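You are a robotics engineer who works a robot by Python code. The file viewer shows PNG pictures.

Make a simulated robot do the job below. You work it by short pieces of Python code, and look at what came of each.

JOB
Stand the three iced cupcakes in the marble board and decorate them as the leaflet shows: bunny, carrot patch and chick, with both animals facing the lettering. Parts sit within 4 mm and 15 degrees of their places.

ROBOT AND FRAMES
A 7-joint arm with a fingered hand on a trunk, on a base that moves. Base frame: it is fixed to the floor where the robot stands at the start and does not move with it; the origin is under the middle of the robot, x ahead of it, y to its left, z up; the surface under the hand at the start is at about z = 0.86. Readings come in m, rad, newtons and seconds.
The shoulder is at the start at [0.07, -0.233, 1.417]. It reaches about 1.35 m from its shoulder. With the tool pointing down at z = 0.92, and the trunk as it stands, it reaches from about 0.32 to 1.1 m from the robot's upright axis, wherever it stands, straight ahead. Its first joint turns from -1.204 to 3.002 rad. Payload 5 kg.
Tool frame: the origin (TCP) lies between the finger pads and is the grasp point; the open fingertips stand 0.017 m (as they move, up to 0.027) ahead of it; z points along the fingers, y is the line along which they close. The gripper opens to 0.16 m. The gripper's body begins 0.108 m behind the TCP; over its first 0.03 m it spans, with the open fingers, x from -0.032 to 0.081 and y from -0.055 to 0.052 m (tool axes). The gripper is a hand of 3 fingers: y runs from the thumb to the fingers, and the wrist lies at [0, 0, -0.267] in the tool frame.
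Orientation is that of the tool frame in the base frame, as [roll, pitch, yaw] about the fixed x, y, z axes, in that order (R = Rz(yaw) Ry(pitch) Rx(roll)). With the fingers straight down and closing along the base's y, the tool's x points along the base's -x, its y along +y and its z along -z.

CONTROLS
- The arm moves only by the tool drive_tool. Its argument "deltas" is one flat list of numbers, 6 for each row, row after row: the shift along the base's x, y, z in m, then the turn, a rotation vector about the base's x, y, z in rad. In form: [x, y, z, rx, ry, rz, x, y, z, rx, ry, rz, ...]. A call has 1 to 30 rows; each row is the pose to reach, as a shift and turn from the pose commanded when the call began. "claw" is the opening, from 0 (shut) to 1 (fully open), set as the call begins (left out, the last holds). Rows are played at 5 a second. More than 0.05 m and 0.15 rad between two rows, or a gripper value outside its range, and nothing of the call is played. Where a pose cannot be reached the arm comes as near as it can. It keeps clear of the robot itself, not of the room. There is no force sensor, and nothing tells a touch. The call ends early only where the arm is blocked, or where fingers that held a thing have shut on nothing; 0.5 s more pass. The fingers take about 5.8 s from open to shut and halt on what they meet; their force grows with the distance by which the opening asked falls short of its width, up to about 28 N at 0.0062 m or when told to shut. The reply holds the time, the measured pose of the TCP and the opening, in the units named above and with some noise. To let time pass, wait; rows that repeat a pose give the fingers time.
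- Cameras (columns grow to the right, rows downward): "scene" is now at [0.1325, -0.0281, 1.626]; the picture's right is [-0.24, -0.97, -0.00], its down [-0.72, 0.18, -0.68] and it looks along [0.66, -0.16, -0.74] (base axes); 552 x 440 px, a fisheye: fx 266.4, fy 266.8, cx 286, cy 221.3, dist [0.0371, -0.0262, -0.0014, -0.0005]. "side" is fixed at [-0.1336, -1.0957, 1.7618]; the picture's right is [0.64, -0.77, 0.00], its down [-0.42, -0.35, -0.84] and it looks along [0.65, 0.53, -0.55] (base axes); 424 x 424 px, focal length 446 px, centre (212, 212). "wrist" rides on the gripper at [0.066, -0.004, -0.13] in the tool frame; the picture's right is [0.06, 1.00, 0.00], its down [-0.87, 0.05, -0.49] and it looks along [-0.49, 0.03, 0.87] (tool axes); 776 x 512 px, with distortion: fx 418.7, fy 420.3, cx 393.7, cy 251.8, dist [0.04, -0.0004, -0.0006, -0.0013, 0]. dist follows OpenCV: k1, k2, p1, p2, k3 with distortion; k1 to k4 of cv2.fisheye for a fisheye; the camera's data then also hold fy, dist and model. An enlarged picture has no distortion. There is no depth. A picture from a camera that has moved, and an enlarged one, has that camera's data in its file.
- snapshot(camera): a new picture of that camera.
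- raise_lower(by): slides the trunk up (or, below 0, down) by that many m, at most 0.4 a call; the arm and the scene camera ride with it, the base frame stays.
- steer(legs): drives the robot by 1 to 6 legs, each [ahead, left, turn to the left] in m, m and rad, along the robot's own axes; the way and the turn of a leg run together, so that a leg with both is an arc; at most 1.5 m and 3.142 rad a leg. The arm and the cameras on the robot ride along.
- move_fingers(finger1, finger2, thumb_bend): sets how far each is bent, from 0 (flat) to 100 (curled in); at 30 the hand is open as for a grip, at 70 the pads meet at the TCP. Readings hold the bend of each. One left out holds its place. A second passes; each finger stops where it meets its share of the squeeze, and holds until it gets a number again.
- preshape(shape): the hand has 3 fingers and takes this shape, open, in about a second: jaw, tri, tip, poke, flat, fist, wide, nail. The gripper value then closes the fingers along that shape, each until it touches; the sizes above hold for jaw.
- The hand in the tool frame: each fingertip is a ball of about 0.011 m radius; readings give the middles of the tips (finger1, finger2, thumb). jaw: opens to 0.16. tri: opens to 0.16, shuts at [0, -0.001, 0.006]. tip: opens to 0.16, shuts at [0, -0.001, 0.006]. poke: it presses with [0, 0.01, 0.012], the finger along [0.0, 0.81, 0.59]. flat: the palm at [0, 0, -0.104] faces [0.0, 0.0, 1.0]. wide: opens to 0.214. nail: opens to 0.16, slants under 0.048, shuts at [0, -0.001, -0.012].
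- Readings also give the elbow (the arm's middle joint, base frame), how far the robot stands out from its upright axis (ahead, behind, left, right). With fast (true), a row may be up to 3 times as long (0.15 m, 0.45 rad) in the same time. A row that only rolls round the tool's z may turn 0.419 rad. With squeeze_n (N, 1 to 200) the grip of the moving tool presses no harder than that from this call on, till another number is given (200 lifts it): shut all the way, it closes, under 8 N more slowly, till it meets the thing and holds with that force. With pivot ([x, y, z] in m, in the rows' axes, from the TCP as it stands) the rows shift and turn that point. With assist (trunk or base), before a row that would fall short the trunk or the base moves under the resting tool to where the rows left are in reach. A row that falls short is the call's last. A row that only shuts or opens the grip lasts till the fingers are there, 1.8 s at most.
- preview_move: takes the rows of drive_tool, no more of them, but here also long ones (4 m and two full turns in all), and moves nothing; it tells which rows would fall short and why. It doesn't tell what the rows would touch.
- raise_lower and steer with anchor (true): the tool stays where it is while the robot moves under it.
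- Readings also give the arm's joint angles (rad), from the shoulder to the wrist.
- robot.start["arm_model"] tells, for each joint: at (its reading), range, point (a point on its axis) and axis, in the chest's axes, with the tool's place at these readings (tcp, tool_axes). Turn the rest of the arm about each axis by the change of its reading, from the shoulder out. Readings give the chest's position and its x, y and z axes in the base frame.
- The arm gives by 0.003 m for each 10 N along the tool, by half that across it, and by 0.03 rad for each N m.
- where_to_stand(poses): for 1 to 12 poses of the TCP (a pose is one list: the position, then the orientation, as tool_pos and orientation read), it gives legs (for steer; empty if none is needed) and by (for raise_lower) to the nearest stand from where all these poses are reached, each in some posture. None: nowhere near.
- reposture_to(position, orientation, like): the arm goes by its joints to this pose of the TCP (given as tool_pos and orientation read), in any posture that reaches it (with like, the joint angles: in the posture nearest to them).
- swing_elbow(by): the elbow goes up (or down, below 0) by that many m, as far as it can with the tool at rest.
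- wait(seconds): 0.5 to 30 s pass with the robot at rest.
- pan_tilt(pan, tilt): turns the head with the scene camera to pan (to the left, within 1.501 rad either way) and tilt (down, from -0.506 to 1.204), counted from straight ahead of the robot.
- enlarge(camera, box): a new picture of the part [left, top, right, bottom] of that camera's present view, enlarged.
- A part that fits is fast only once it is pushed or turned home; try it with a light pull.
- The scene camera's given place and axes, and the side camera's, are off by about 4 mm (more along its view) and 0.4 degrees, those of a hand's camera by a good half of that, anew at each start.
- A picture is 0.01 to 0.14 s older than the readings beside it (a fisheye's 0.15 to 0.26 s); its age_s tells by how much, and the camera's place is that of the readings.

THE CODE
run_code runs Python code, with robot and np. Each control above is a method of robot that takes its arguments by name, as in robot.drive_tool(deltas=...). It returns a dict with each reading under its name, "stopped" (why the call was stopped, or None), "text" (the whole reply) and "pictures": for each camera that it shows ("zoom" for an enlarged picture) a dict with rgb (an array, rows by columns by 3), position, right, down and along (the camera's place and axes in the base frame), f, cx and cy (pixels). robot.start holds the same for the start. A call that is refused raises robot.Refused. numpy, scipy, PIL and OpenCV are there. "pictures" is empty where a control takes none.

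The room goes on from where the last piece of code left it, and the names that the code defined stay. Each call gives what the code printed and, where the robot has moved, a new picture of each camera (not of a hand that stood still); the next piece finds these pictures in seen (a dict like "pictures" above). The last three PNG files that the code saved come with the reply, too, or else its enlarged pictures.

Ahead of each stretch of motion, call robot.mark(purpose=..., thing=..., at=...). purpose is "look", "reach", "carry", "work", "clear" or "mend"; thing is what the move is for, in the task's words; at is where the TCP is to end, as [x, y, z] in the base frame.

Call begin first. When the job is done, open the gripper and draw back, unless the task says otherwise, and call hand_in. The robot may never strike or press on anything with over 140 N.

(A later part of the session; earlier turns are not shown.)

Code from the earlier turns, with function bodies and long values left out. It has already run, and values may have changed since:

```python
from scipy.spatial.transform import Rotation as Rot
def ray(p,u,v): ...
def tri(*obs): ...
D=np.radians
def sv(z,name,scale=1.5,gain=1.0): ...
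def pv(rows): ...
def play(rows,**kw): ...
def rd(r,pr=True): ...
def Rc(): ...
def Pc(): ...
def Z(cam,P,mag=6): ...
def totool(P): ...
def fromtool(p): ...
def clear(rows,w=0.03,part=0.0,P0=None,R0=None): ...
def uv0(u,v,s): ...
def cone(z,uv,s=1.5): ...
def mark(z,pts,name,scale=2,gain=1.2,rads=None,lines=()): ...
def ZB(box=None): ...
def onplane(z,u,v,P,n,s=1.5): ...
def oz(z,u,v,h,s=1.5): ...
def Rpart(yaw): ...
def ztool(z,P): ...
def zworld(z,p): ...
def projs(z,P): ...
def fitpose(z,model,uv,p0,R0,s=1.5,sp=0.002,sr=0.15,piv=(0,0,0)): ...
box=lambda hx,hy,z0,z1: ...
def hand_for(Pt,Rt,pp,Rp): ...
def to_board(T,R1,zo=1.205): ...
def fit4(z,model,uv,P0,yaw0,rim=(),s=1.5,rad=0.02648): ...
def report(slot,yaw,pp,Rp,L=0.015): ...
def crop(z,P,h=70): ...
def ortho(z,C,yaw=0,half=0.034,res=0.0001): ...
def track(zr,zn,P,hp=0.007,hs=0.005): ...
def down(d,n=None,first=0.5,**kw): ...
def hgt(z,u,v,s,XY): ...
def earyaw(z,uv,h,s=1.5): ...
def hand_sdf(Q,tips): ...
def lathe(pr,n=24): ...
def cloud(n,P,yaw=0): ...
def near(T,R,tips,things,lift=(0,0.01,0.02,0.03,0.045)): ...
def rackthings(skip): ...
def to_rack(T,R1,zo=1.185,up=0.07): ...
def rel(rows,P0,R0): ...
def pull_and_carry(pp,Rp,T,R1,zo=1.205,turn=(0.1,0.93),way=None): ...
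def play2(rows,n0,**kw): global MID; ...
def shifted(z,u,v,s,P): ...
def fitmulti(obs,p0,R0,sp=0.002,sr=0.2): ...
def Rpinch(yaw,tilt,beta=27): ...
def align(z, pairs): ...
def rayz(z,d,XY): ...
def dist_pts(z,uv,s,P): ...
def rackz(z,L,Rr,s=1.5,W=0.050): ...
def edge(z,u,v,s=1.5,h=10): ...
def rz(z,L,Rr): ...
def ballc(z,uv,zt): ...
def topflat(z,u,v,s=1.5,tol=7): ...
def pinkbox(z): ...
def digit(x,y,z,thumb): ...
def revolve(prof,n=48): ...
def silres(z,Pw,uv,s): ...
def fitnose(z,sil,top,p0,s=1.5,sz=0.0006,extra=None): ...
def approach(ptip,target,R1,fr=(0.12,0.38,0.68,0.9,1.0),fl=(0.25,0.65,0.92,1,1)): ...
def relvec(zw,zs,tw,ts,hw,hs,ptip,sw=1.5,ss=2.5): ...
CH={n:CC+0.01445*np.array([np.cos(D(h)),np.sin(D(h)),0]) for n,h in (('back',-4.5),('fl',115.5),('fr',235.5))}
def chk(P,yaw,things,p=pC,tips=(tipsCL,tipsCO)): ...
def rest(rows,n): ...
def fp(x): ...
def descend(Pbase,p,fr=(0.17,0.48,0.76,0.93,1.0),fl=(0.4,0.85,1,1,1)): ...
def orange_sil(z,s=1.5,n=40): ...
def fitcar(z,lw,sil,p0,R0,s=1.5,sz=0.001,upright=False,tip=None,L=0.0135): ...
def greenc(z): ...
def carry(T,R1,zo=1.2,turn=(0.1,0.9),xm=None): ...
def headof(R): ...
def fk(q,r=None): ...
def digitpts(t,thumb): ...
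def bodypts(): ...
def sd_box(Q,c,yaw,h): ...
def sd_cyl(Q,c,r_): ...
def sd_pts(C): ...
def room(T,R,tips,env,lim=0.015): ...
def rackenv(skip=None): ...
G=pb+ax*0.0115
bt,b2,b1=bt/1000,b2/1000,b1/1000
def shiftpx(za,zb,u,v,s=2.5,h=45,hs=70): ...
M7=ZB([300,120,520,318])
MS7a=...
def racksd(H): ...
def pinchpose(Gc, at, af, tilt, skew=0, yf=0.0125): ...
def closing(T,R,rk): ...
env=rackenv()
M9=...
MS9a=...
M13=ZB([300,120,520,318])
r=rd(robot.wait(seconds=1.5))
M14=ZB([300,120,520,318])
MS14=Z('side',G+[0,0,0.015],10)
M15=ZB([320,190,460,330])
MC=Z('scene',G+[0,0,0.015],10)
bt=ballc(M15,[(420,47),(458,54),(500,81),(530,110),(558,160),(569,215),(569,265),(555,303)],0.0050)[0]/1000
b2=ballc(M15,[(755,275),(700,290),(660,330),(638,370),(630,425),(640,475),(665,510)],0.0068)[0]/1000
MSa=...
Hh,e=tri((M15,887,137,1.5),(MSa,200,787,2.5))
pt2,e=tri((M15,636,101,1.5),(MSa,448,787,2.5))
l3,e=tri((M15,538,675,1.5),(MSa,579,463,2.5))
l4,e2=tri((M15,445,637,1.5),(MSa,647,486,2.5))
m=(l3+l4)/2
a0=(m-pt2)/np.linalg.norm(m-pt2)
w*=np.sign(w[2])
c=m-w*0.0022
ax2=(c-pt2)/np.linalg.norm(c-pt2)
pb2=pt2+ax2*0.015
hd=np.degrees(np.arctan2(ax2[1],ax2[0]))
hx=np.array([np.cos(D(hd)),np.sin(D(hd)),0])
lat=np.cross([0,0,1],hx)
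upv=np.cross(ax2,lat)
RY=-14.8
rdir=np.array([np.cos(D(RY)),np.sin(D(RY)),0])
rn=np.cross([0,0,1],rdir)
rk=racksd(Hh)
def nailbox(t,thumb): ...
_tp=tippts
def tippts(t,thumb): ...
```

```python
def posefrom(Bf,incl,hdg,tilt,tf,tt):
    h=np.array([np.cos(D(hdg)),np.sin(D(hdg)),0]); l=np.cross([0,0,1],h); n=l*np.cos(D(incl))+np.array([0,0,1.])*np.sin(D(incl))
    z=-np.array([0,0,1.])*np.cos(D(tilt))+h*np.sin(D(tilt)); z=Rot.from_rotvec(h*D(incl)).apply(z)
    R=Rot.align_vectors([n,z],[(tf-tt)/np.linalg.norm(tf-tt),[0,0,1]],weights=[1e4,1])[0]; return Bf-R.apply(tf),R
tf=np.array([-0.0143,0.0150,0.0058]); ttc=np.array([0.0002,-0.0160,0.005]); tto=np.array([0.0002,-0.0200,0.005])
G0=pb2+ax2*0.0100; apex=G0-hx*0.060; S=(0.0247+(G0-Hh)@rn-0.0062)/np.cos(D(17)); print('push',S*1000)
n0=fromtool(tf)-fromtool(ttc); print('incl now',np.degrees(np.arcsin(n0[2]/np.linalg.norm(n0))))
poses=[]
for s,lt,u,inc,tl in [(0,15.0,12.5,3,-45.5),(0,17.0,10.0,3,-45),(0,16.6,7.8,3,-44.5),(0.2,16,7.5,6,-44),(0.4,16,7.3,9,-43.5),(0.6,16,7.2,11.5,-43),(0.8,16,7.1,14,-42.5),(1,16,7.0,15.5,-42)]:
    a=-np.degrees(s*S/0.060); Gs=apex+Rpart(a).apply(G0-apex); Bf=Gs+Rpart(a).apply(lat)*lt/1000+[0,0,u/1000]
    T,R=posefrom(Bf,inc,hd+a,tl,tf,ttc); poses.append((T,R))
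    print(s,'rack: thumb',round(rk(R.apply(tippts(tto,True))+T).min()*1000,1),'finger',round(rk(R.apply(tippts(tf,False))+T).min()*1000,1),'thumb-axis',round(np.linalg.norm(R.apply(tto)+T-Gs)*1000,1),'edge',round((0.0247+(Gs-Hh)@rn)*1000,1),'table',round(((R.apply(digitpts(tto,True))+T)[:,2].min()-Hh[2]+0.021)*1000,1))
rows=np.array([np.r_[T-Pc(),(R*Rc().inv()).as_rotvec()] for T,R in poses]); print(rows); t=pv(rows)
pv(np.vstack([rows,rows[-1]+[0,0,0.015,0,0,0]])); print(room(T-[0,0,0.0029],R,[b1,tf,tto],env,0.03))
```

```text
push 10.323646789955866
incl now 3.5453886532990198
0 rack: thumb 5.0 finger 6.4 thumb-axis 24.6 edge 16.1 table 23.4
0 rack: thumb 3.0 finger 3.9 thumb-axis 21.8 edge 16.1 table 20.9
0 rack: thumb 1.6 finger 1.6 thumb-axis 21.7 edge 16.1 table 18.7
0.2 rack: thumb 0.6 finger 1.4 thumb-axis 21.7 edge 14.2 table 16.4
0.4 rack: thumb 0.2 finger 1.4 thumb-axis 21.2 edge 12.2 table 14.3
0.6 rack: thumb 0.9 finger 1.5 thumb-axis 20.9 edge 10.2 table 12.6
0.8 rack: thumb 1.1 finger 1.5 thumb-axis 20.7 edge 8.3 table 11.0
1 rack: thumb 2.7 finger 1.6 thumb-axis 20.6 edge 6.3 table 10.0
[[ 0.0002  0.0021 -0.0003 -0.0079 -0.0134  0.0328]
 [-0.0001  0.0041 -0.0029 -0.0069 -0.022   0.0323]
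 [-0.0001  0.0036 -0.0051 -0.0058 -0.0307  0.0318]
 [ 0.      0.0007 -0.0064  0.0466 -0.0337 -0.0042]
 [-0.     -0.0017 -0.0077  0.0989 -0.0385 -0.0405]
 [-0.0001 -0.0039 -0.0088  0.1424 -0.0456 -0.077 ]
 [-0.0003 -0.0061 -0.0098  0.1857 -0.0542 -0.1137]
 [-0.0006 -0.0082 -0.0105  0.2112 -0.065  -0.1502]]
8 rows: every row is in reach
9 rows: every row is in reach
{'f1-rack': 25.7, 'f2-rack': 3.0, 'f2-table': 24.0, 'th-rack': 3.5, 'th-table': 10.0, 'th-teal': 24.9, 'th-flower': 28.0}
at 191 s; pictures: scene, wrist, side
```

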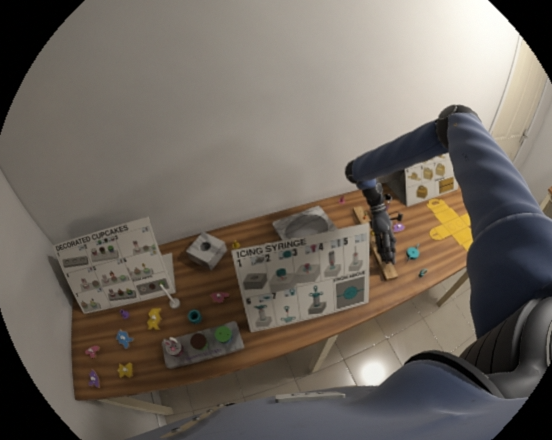

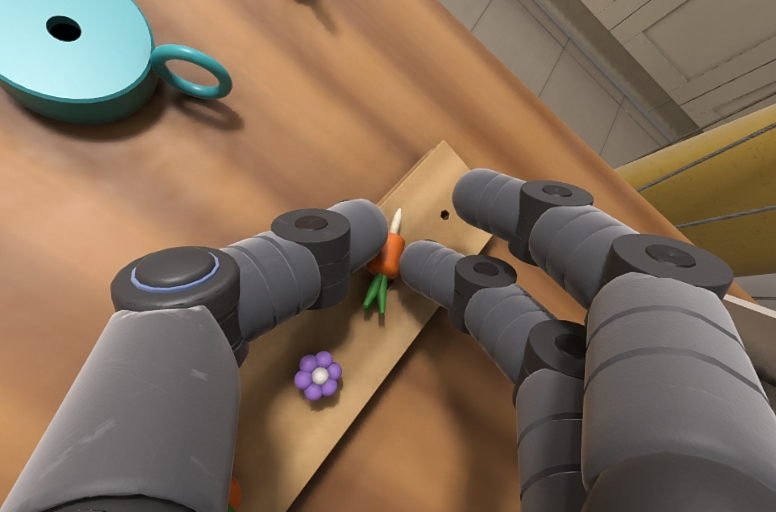

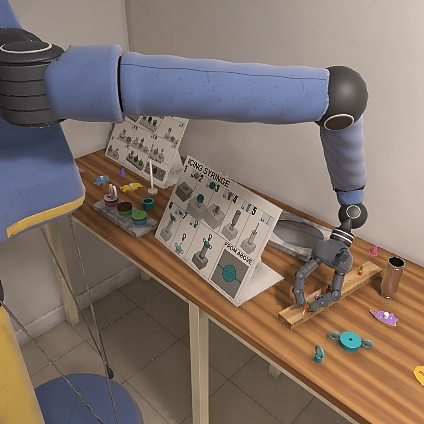

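```python
robot.mark(purpose='mend',thing='carrot',at=[float(x) for x in poses[-1][0]])
r=rd(robot.move_fingers(finger2=67,thumb_bend=66)); print(r['fingertips'],r['bend'])
rr=rows[:3].copy(); rr[2,2]+=0.0005
play(rr,squeeze_n=4)
BX=[320,190,460,330]
M16=ZB(BX); sv(M16,'a.png',1.5,1.2); print(Pc(),poses[2][0])
MS16=Z('side',G+[0,0,0.015],10); sv(MS16,'b.png',2.5,1.2)
```

```text
stopped None t 191.9 pos [ 0.6995 -0.7514  0.9101] ori [ 2.643 -0.669 -2.404] w 0.0382
   q [ 1.56   0.628 -2.496  1.285 -1.463  0.538 -0.318] elbow [ 0.6587 -0.737   1.4826] base [0.25, -0.0921, -0.206] chest [0.2554, -0.1007, 1.5185]
[[0.015, 0.0318, 0.0056], [-0.0153, 0.0168, 0.0068], [0.0001, -0.0187, 0.0048]] [59.0, 67.0, 66.0]
stopped None t 193.6 pos [ 0.6995 -0.7486  0.9048] ori [ 2.676 -0.646 -2.396] w 0.0393
   q [ 1.569  0.644 -2.485  1.33  -1.431  0.489 -0.288] elbow [ 0.6561 -0.7432  1.4908] base [0.25, -0.0921, -0.206] chest [0.2554, -0.1007, 1.5185]
   tips [[0.015, 0.0318, 0.0056], [-0.0153, 0.0168, 0.0068], [0.0002, -0.0204, 0.0045]] bend [59.0, 67.0, 66.0]
[ 0.7009 -0.7484  0.9048] [ 0.7003 -0.7487  0.906 ]
at 194 s; pictures: scene, wrist, side, a.png, b.png
```

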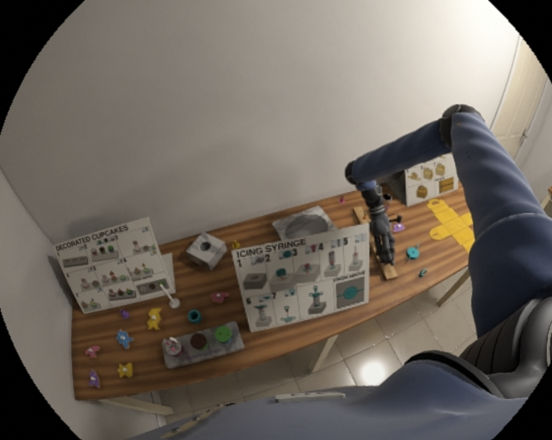

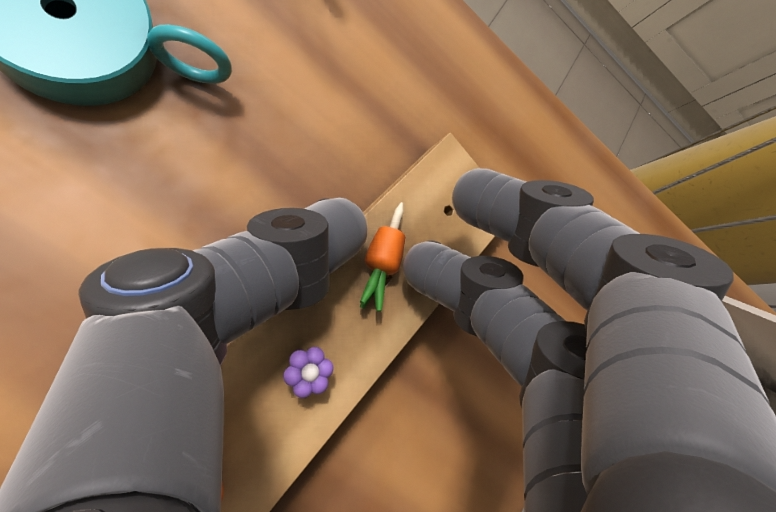

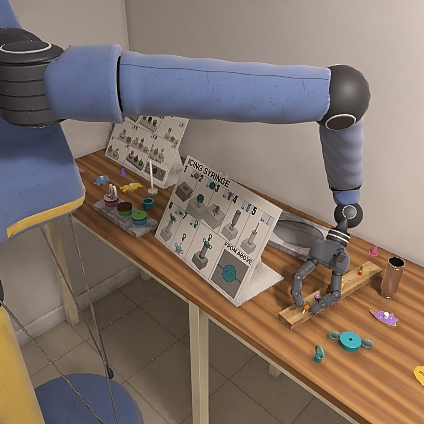

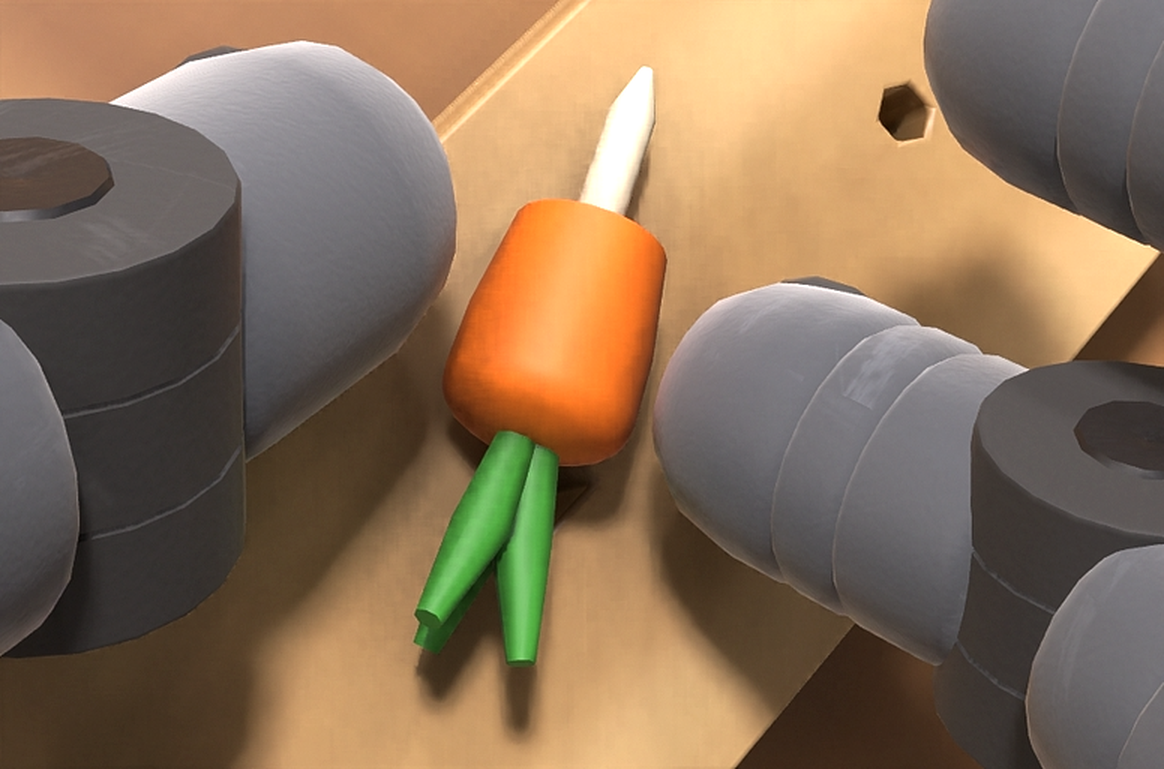

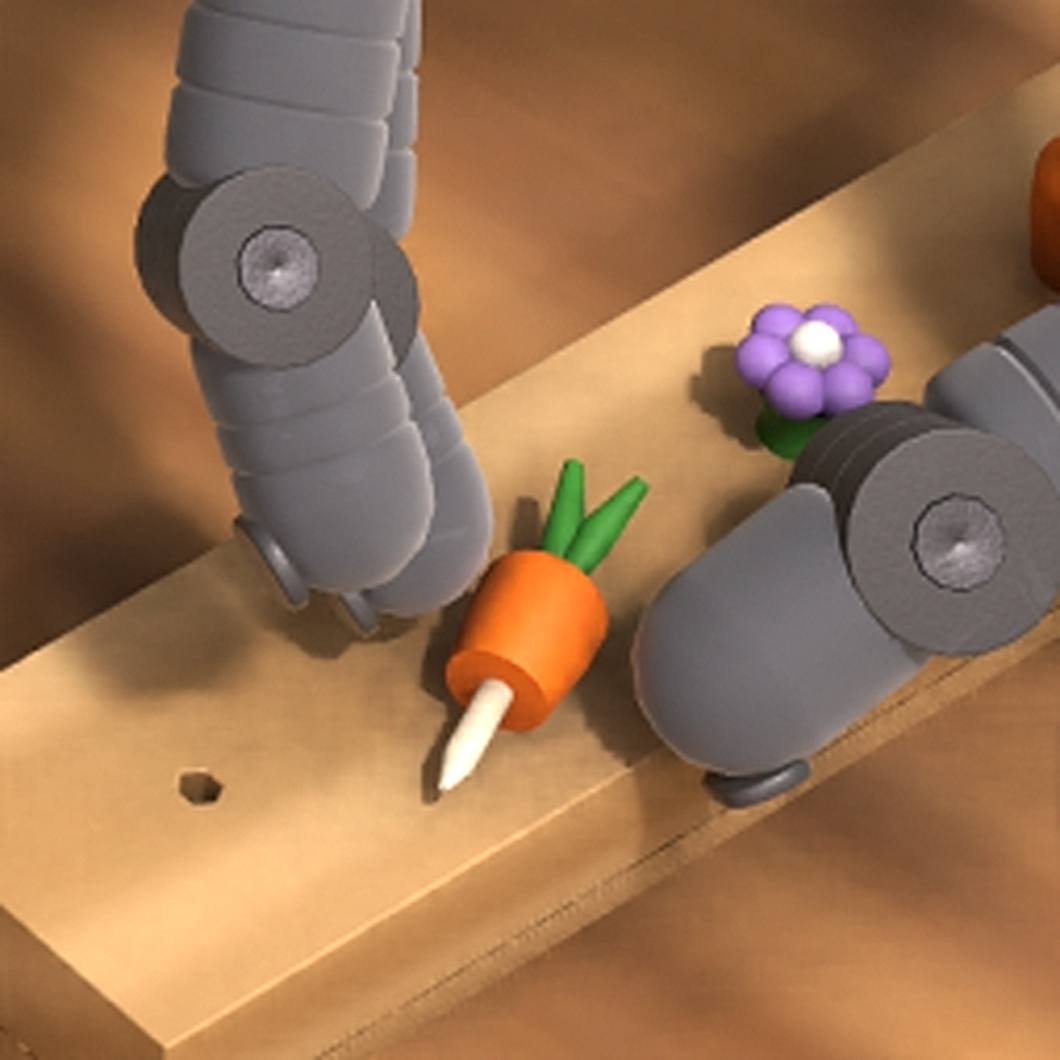

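```python
HUB=np.mean([ztool(zw,onplane(zs,*p,zworld(zw,[0.0277,0,0]),zw['R'].apply([1,0,0]),2.5)) for zw,zs,p in [(M7,MS7a,(231,218)),(M9,MS9a,(304,256)),(M15,MSa,(322,218))]],0); print(HUB*1000)
def lying(zw,zs,hub,hole,tip,la,lb):
    global Hh,pt2,ax2,pb2,hd,hx,lat,upv,rk
    za=align(zs,[(fromtool(HUB),ray(zs,*uv0(*hub,2.5))[1])])
    pt2,e=tri((zw,*tip[0],1.5),(za,*tip[1],2.5))
    if hole[0] is not None: Hh,e0=tri((zw,*hole[0],1.5),(za,*hole[1],2.5))
    else: Hh=oz(za,*hole[1],pt2[2]-0.0046,2.5)
    l3,e1=tri((zw,*la[0],1.5),(za,*la[1],2.5)); l4,e2=tri((zw,*lb[0],1.5),(za,*lb[1],2.5))
    m=(l3+l4)/2; a0=(m-pt2)/np.linalg.norm(m-pt2); w=np.cross(a0,l3-l4); w/=np.linalg.norm(w); w*=np.sign(w[2]); c=m-w*0.0022
    ax2=(c-pt2)/np.linalg.norm(c-pt2); pb2=pt2+ax2*0.015; hd=np.degrees(np.arctan2(ax2[1],ax2[0])); hx=np.array([np.cos(D(hd)),np.sin(D(hd)),0]); lat=np.cross([0,0,1],hx); upv=np.cross(ax2,lat); rk=racksd(Hh)
    print('miss',e[0]*1000,e1[0]*1000,e2[0]*1000,'hole',Hh,'heading',round(hd,1),'incl',round(np.degrees(np.arcsin(ax2[2])),1),'base h',round((pb2[2]-Hh[2])*1000,1),'edge',round((0.0247+(pb2+ax2*0.01-Hh)@rn)*1000,1))
    for n,t_ in (('thumb open',tto),('thumb shut',ttc),('finger',tf)):
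        q=fromtool(t_)-pb2; print(n,'along/lat/up',np.round([q@ax2*1000,q@lat*1000,q@upv*1000],1),'dist',round(np.hypot(q@lat,q@upv)*1000,1),'rack',round(rk(fromtool(tippts(t_,n!='finger'))).min()*1000,1))
    return za
lying(M16,MS16,(279,268),((907,114),(200,787)),((646,68),(446,787)),((520,662),(573,463)),((427,618),(641,483)))
```

```text
[ 27.7     49.3252 -12.9445]
align [[ 1.6865 -1.0225  1.1975]]
miss 0.22857738841996939 0.006160651140387047 0.11430381935031618 hole [ 0.6648 -0.7252  0.8818] heading 8.4 incl 6.4 base h 6.4 edge 16.3
thumb open along/lat/up [ 10.9 -22.1   4.8] dist 22.6 rack 2.0
thumb shut along/lat/up [  9.9 -18.5   6.4] dist 19.6 rack 1.1
finger along/lat/up [10.4 15.7  8.1] dist 17.7 rack 1.9
at 194 s; pictures: none, as the robot has not moved
```

```python
def between(poses,i0,i1,sub=2):
    T0,R0=poses[i0]; rr=np.array([np.r_[T-T0,(R*R0.inv()).as_rotvec()] for T,R in poses[i0:i1+1]]); t=np.arange(1,(i1-i0)*sub+1)/sub
    return np.array([np.interp(t,np.arange(len(rr)),rr[:,k]) for k in range(6)]).T
play(between(poses,2,5))
M17=ZB(BX); sv(M17,'a.png',1.5,1.2); print(Pc(),poses[5][0])
MS17=Z('side',G+[0,0,0.015],10); sv(MS17,'b.png',2.5,1.2)
```

```text
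stopped None t 195.3 pos [ 0.7014 -0.7558  0.9005] ori [ 2.548 -0.532 -2.433] w 0.0392
   q [ 1.539  0.686 -2.463  1.225 -1.429  0.637 -0.421] elbow [ 0.6349 -0.7611  1.4771] base [0.25, -0.0921, -0.206] chest [0.2562, -0.1008, 1.5179]
   tips [[0.015, 0.0318, 0.0056], [-0.0153, 0.0168, 0.0068], [0.0002, -0.0204, 0.0045]] bend [59.0, 67.0, 66.0]
[ 0.7022 -0.7564  0.9017] [ 0.7003 -0.7563  0.9023]
at 196 s; pictures: scene, wrist, side, a.png, b.png
```

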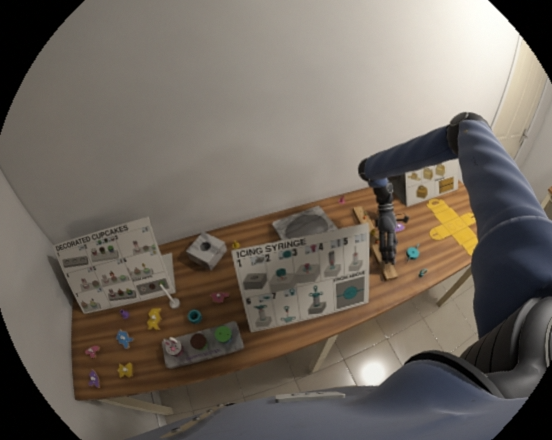

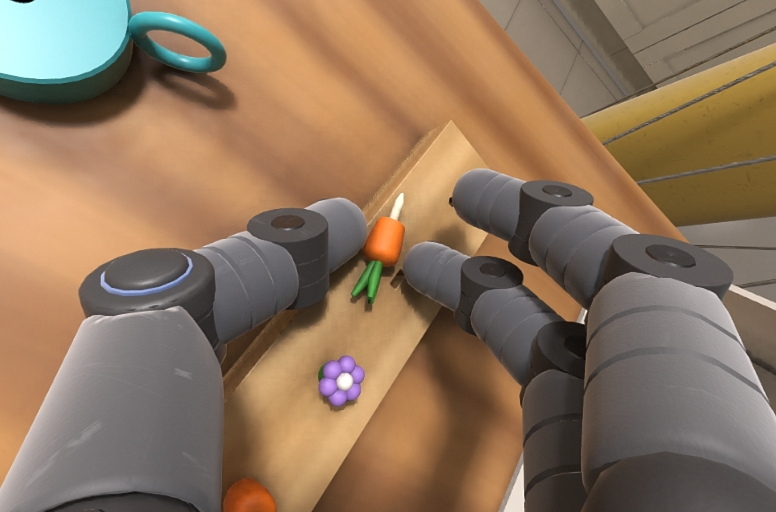

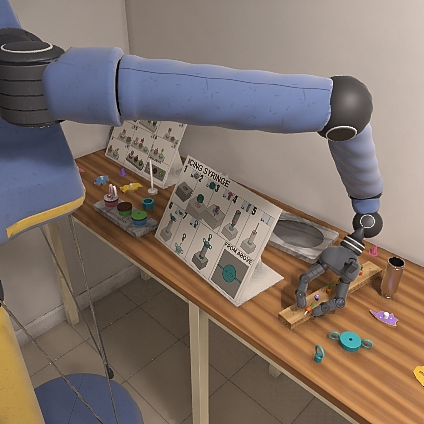

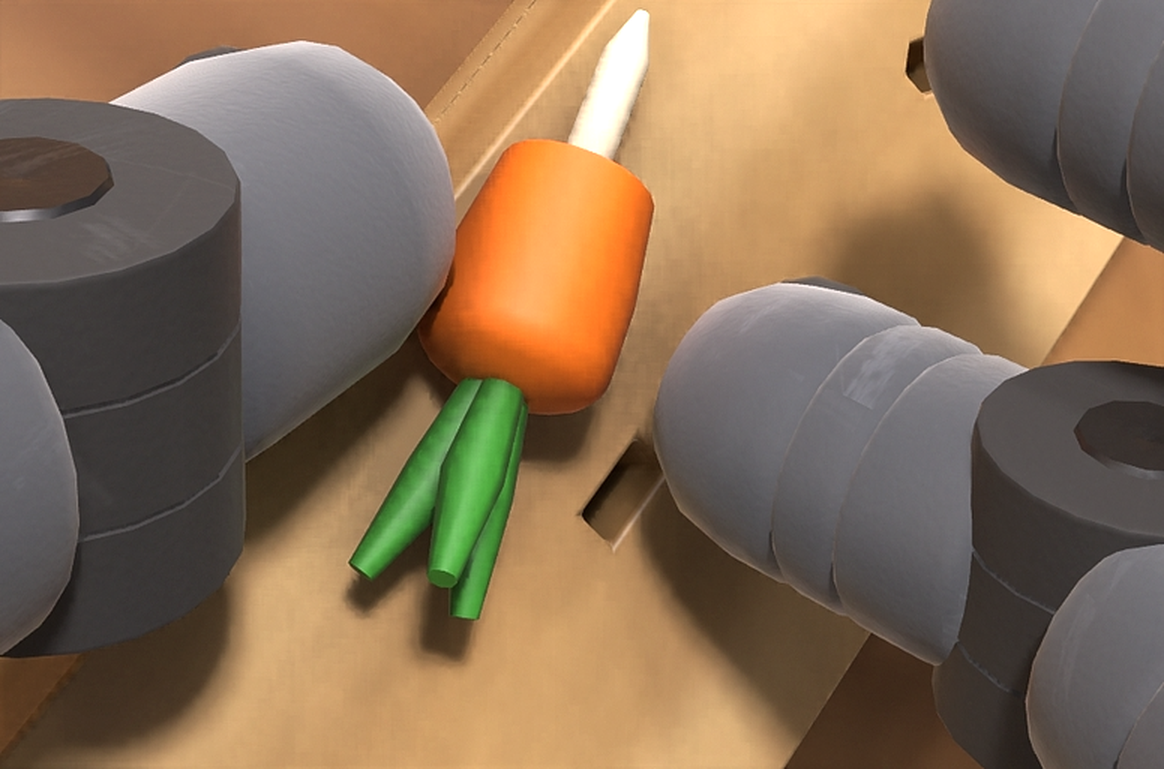

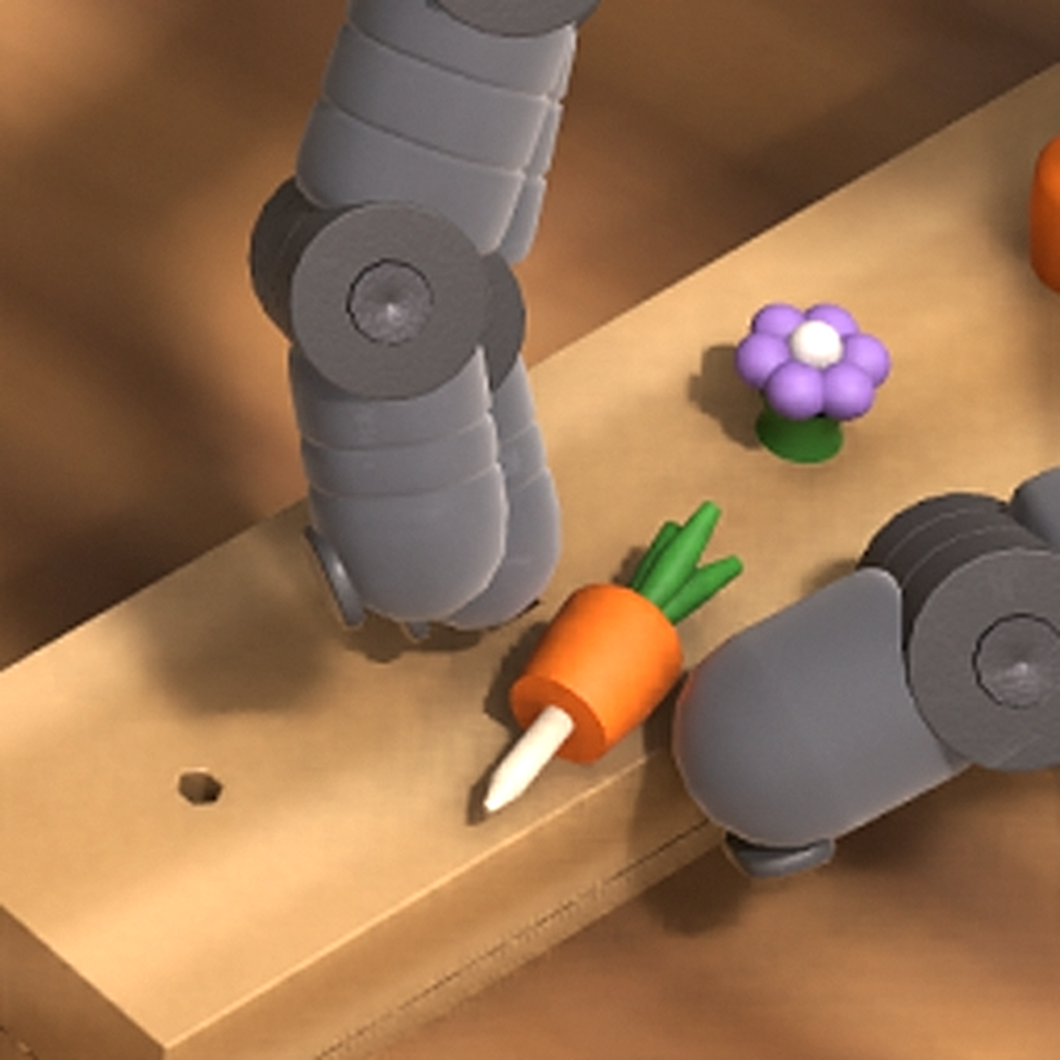

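```python
za=lying(M17,MS17,(390,302),(None,(200,787)),((642,11),(490,807)),((443,578),(711,507)),((360,571),(738,563)))
Ed=[oz(M17,*p,Hh[2]) for p in [(608,5),(470,182)]]; print([(e-Hh)@rn*1000 for e in Ed],[(oz(za,*p,Hh[2],2.5)-Hh)@rn*1000 for p in [(168,1045),(640,762),(1000,550)]])
for g in (0.010,):
  for push in (0,0.001,0.002,0.003):
    Gc=pb2+ax2*g-lat*push; best=None
    for af in np.arange(14,36,1.):
        for at in np.arange(-30,20,1.):
            if best and at+af>=best[0]: break
            T,R,tf_,tt_=pinchpose(Gc,at,af,-42,yf=0.0145)
            if rk(R.apply(tippts(tt_,True))+T).min()>0.0003:
                if rk(R.apply(tippts(tf_,False))+T).min()>0.0003: best=(at+af,at,af)
                break
    print('push',push,'edge',round((0.0247+(Gc-Hh)@rn)*1000,1),'phi',best[0]/2,np.array(best[1:]))
```

```text
align [[ 2.1238 -1.5998  1.3935]]
miss 0.03154515415332935 0.7979768757331278 0.27345814075631275 hole [ 0.6643 -0.7263  0.8829] heading -0.3 incl 5.9 base h 6.2 edge 7.9
thumb open along/lat/up [ 12.8 -18.4  -1.8] dist 18.5 rack 0.6
thumb shut along/lat/up [ 11.7 -15.1   0.2] dist 15.1 rack -0.5
finger along/lat/up [11.1 18.4  7.3] dist 19.8 rack 1.3
[np.float64(-24.0101513000335), np.float64(-23.777023228273034)] [np.float64(-24.572750524163048), np.float64(-24.643545078754133), np.float64(-25.106333546183663)]
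push 0 edge 7.9 phi 12.0 [ 0. 24.]
push 0.001 edge 6.9 phi 7.5 [-8. 23.]
push 0.002 edge 6.0 phi 6.5 [-10.  23.]
push 0.003 edge 5.0 phi 2.0 [-17.  21.]
at 196 s; pictures: none, as the robot has not moved
```

```python
apex=pb2+ax2*0.0103-hx*0.06; Rr=Rpart(-2.8); Gc=apex+Rr.apply(hx*0.06)
sv_=(hx,lat,upv,ax2); hx,lat,upv,ax2=[Rr.apply(v) for v in sv_]
T,R1,tf_,tt_=pinchpose(Gc,-16,24,-42,yf=0.0100); print(tf_,tt_,'edge',(0.0247+(Gc-Hh)@rn)*1000)
print('rack',rk(R1.apply(tippts(tt_,True))+T).min()*1000,rk(R1.apply(tippts(tf_,False))+T).min()*1000,'table',((R1.apply(digitpts(tt_,True))+T)[:,2].min()-Hh[2]+0.021)*1000)
print((T-Pc())*1000,np.degrees((R1*Rc().inv()).as_rotvec()))
rows=approach(tt_,R1.apply(tt_)+T,R1,fr=(0.15,0.4,0.7,1),fl=(0.25,0.5,0.75,1)); t=pv(rows)
if 'fall short: row' not in t:
    play(rows)
    M18=ZB(BX); sv(M18,'a.png',1.5,1.2); print(Pc(),T)
    MS18=Z('side',G+[0,0,0.015],10); sv(MS18,'b.png',2.5,1.2)
```

```text
[-0.0144  0.01    0.0058] [ 0.0003 -0.0196  0.005 ] edge 5.13471005158735
rack 0.491568116586346 1.1681701964540505 table 9.710811366053989
[-2.2893 -3.508  -1.1624] [ 8.929   0.4792 -1.6529]
4 rows: every row is in reach
stopped None t 197.3 pos [ 0.6981 -0.7599  0.8992] ori [ 2.413 -0.435 -2.399] w 0.0392
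   q [ 1.51   0.67  -2.503  1.119 -1.452  0.801 -0.614] elbow [ 0.6416 -0.7535  1.4602] base [0.25, -0.0921, -0.206] chest [0.2567, -0.1005, 1.5175]
   tips [[0.015, 0.0318, 0.0056], [-0.0153, 0.0168, 0.0068], [0.0002, -0.0204, 0.0045]] bend [59.0, 67.0, 66.0]
[ 0.6989 -0.7605  0.9006] [ 0.6999 -0.7599  0.9005]
at 197 s; pictures: scene, wrist, side, a.png, b.png
```

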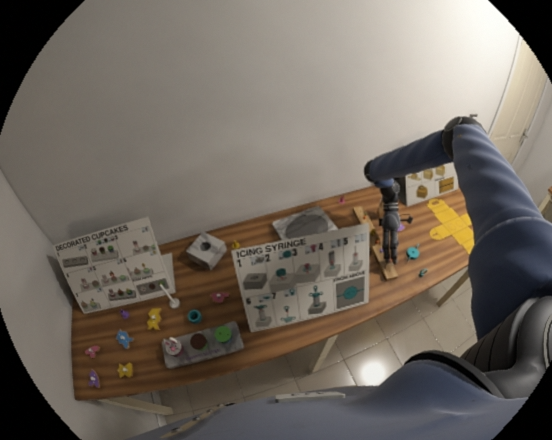

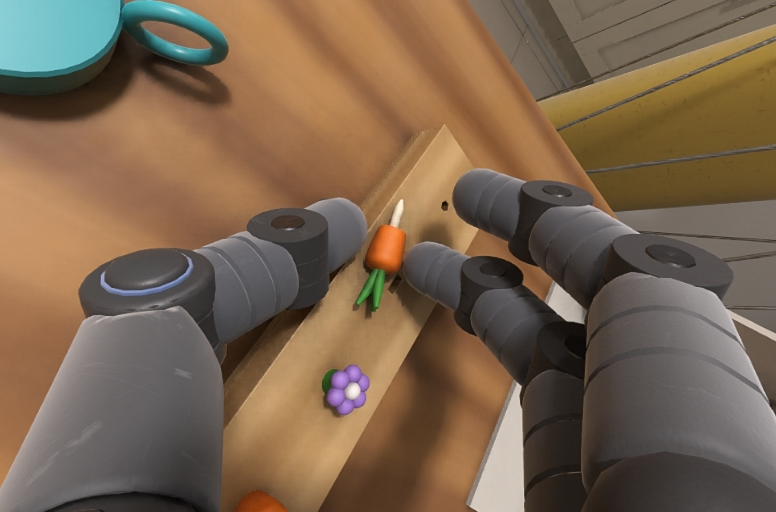

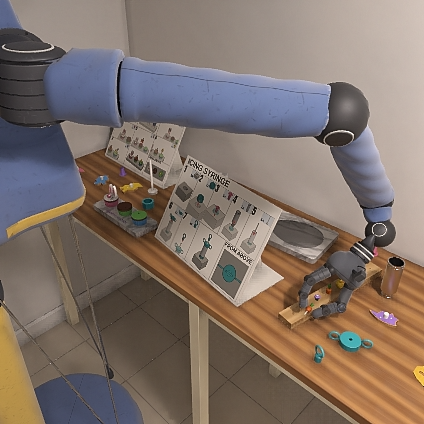

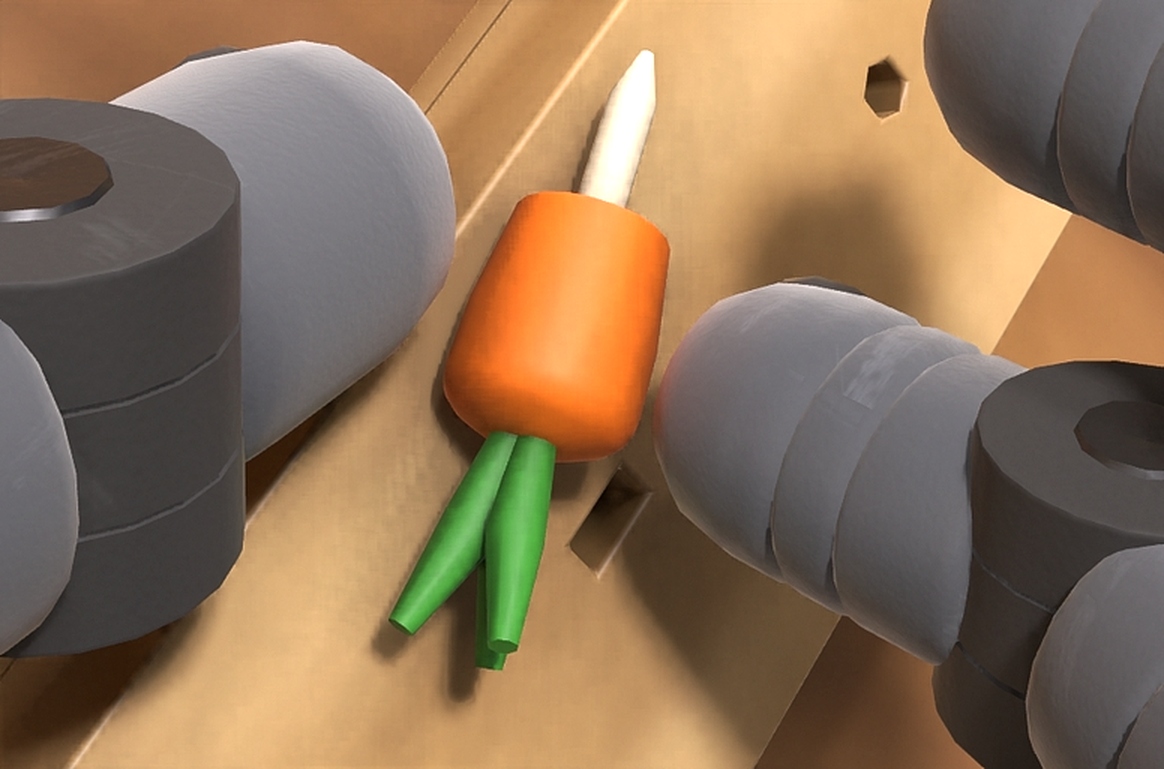

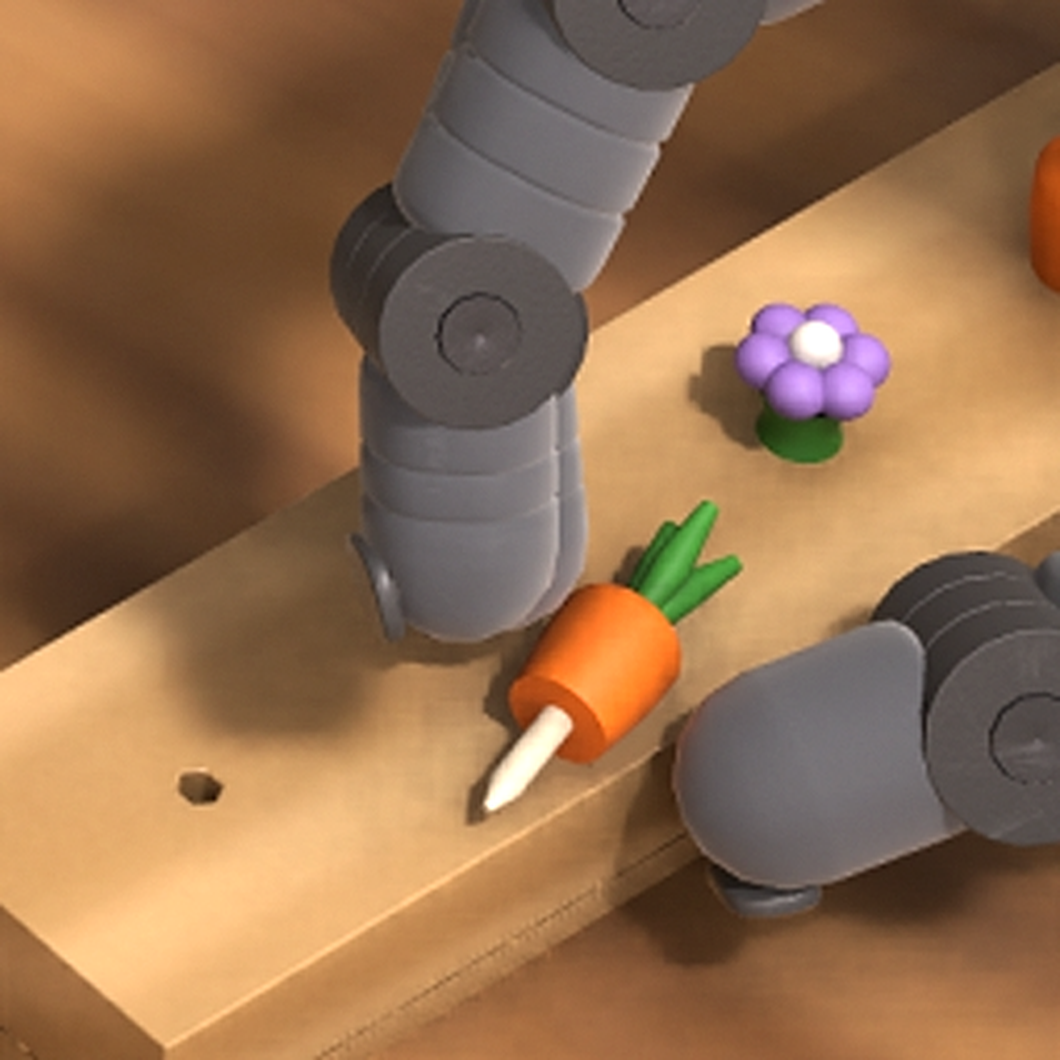

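```python
tto=ballc(M18,[(302,41),(340,48),(385,75),(415,100),(443,150),(455,200),(455,250),(440,290)],0.0048)[0]/1000
tf=ballc(M18,[(778,282),(722,298),(685,335),(662,375),(653,430),(663,478),(688,518)],0.0063)[0]/1000; print(tto,tf)
za=lying(M18,MS18,(482,332),((887,88),(200,787)),((647,52),(490,807)),((504,647),(707,507)),((401,628),(737,562)))
for yf in (0.013,0.011,0.009):
    t_=np.array([tf[0],yf,0.006]); q=fromtool(t_)-pb2; print(yf,np.round([q@ax2*1000,q@lat*1000,q@upv*1000],1),'rack',round(rk(fromtool(tippts(t_,False))).min()*1000,1))
```

```text
[ 0.0006 -0.0202  0.0048] [-0.0142  0.0155  0.0063]
align [[ 0.8391 -1.6089  0.1322]]
miss 0.4167066148083789 0.31333829222625875 0.4177791587493904 hole [ 0.6632 -0.726   0.8818] heading 0.4 incl 5.8 base h 6.2 edge 8.4
thumb open along/lat/up [  9.7 -21.4  -3.6] dist 21.7 rack 1.8
thumb shut along/lat/up [  8.8 -18.1  -1.2] dist 18.1 rack 0.2
finger along/lat/up [ 9.5 14.4 10.9] dist 18.1 rack 5.7
0.013 [10.3 12.5  9.5] rack 4.3
0.011 [10.8 11.   8.2] rack 3.0
0.009 [11.2  9.5  6.9] rack 1.7
at 197 s; pictures: none, as the robot has not moved
```

```python
play([[0.0005,0.0005,-0.0014,0,0,0]])
r=rd(robot.move_fingers(finger2=70.6)); print(r['fingertips'],r['bend'])
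M19=ZB(BX); sv(M19,'a.png',1.5,1.2); print(Pc())
MS19=Z('side',G+[0,0,0.015],10); sv(MS19,'b.png',2.5,1.2)
```

```text
stopped None t 197.9 pos [ 0.6975 -0.758   0.8987] ori [ 2.413 -0.435 -2.397] w 0.0392
   q [ 1.508  0.67  -2.501  1.119 -1.45   0.799 -0.613] elbow [ 0.6427 -0.7522  1.4598] base [0.25, -0.0921, -0.206] chest [0.2564, -0.1006, 1.5175]
   tips [[0.015, 0.0318, 0.0056], [-0.0153, 0.0168, 0.0068], [0.0002, -0.0204, 0.0045]] bend [59.0, 67.0, 66.0]
stopped None t 199.1 pos [ 0.6975 -0.7581  0.8988] ori [ 2.413 -0.434 -2.399] w 0.0392
   q [ 1.508  0.67  -2.501  1.119 -1.45   0.799 -0.613] elbow [ 0.643  -0.7549  1.4602] base [0.25, -0.0921, -0.206] chest [0.2562, -0.1006, 1.5175]
[[0.015, 0.0318, 0.0056], [-0.0153, 0.0126, 0.0073], [0.0002, -0.0204, 0.0045]] [59.0, 69.0, 66.0]
[ 0.6986 -0.76    0.899 ]
at 199 s; pictures: scene, wrist, side, a.png, b.png
```

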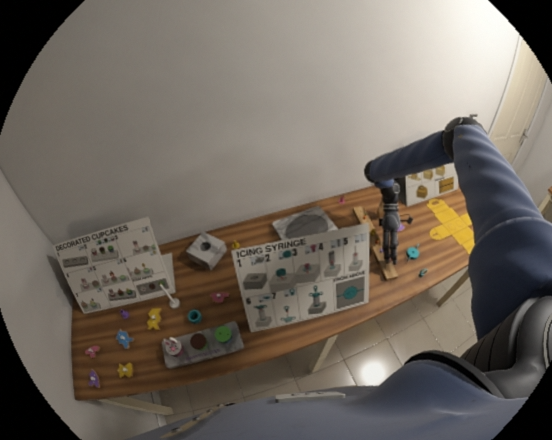

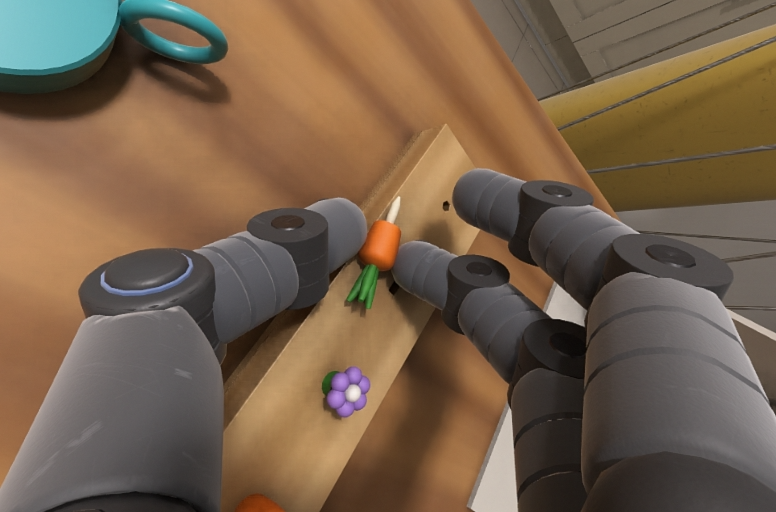

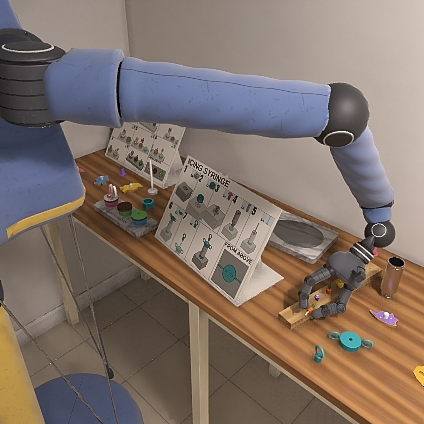

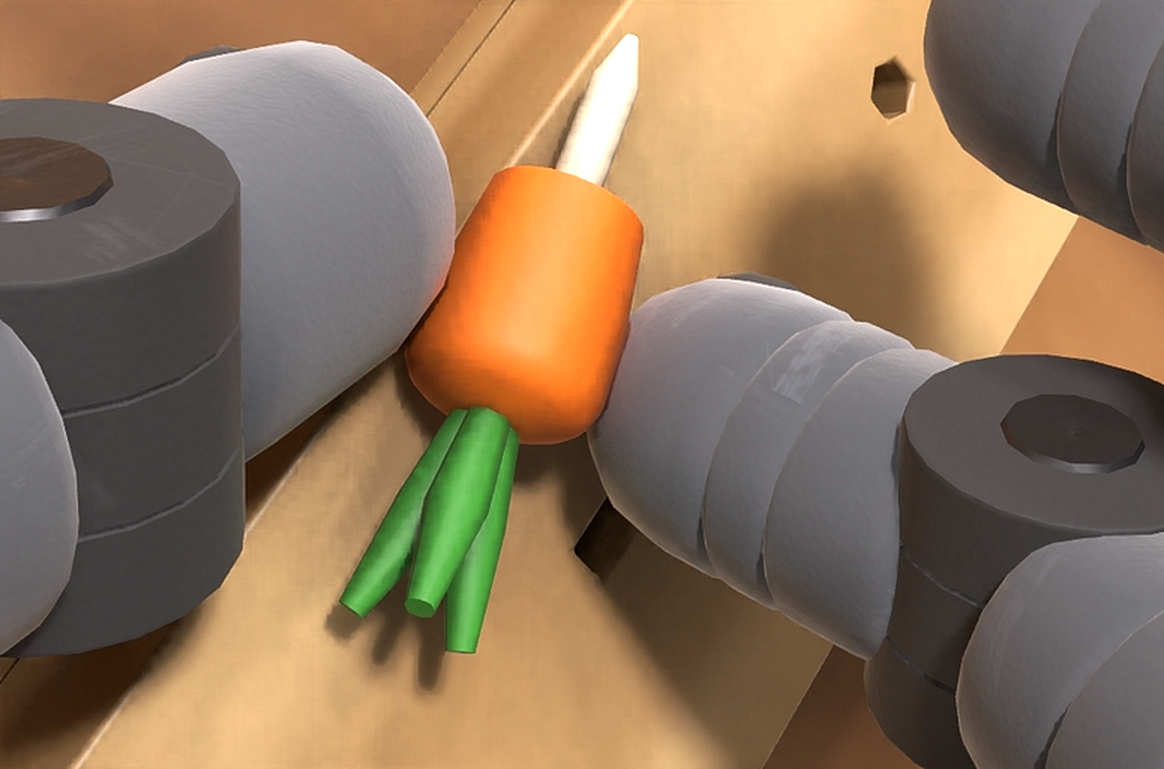

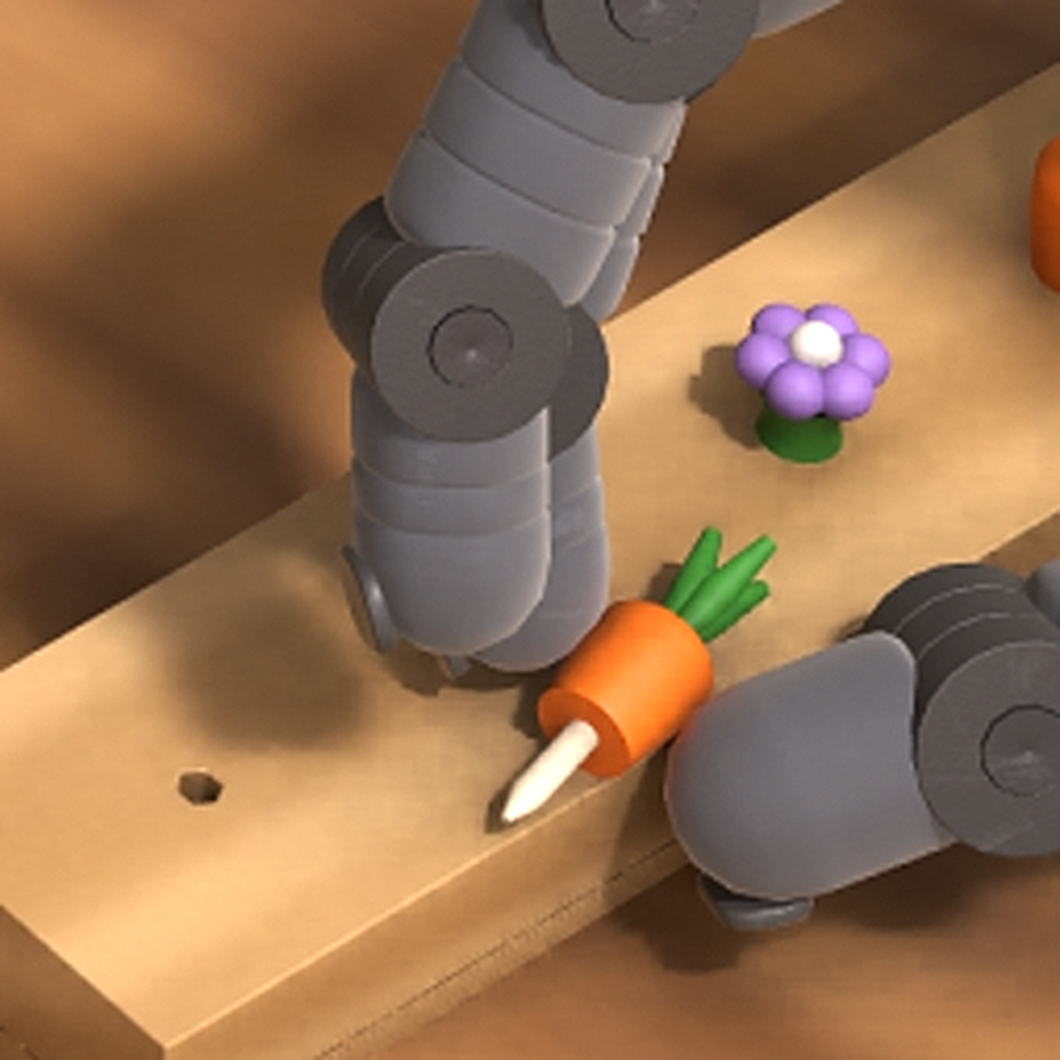

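```python
tf=ballc(M19,[(718,278),(665,292),(635,315),(588,440),(598,478),(622,518)],0.0068)[0]/1000; print(tto,tf)
za=lying(M19,MS19,(472,345),((893,88),(200,787)),((630,36),(510,819)),((420,608),(768,542)),((461,650),(711,530)))
print(np.linalg.norm(tf-tto))
```

```text
[ 0.0006 -0.0202  0.0048] [-0.0147  0.0111  0.0068]
align [[ 1.0702 -1.742   0.3018]]
miss 0.45653503971301157 0.3079069757704298 0.09391162652214013 hole [ 0.6634 -0.7262  0.8819] heading -2.8 incl 6.4 base h 6.2 edge 4.7
thumb open along/lat/up [  9.9 -17.   -5.5] dist 17.8 rack 1.2
thumb shut along/lat/up [  8.9 -13.7  -3.1] dist 14.0 rack -0.7
finger along/lat/up [ 8.9 15.9  5.9] dist 17.0 rack 0.8
0.03481142676551596
at 199 s; pictures: none, as the robot has not moved
```

```python
r=rd(robot.move_fingers(finger2=70.6,thumb_bend=67.2)); print(r['fingertips'],r['bend'])
M20=ZB(BX); sv(M20,'a.png',1.5,1.2)
robot.mark(purpose='carry',thing='carrot',at=[float(x) for x in CH['fl']+[-0.01,0,0.02]])
play([[0,0,0.002,0,0,0],[0,0,0.005,0,0,0]])
M21=ZB(BX); r=rd(robot.wait(seconds=2)); print(r['fingertips'],r['bend'])
M22=ZB(BX); sv(M22,'b.png',1.5,1.2); print(greenc(M19),greenc(M20),greenc(M21),greenc(M22))
MS22=Z('side',G+[0,0,0.015],10); sv(MS22,'c.png',2.5,1.2)
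```

```text
stopped None t 200.0 pos [ 0.6975 -0.7582  0.8986] ori [ 2.413 -0.434 -2.399] w 0.0368
   q [ 1.508  0.67  -2.501  1.119 -1.45   0.799 -0.613] elbow [ 0.6382 -0.7527  1.4614] base [0.25, -0.0921, -0.206] chest [0.2563, -0.1007, 1.5175]
[[0.015, 0.0318, 0.0056], [-0.0153, 0.0126, 0.0073], [0.0002, -0.0171, 0.0049]] [59.0, 69.0, 67.0]
stopped None t 200.8 pos [ 0.6988 -0.76    0.9031] ori [ 2.415 -0.434 -2.399] w 0.0366
   q [ 1.517  0.675 -2.501  1.129 -1.454  0.796 -0.611] elbow [ 0.6388 -0.7538  1.4624] base [0.25, -0.0921, -0.206] chest [0.2562, -0.1006, 1.5175]
   tips [[0.015, 0.0318, 0.0056], [-0.0153, 0.0126, 0.0073], [0.0002, -0.0171, 0.0049]] bend [59.0, 69.0, 68.0]
stopped None t 202.8 pos [ 0.6988 -0.7599  0.903 ] ori [ 2.413 -0.434 -2.399] w 0.0366
   q [ 1.517  0.675 -2.501  1.129 -1.454  0.796 -0.611] elbow [ 0.6378 -0.7547  1.4695] base [0.25, -0.0921, -0.206] chest [0.2563, -0.1006, 1.5175]
[[0.015, 0.0318, 0.0056], [-0.0153, 0.0126, 0.0073], [0.0002, -0.0171, 0.0049]] [59.0, 69.0, 68.0]
(array([458.7175, 520.5546]), 8565) (array([466.7793, 519.3227]), 8776) (array([472.4471, 520.2583]), 9042) (array([472.4225, 520.293 ]), 9044)
at 203 s; pictures: scene, wrist, side, a.png, b.png, c.png
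```

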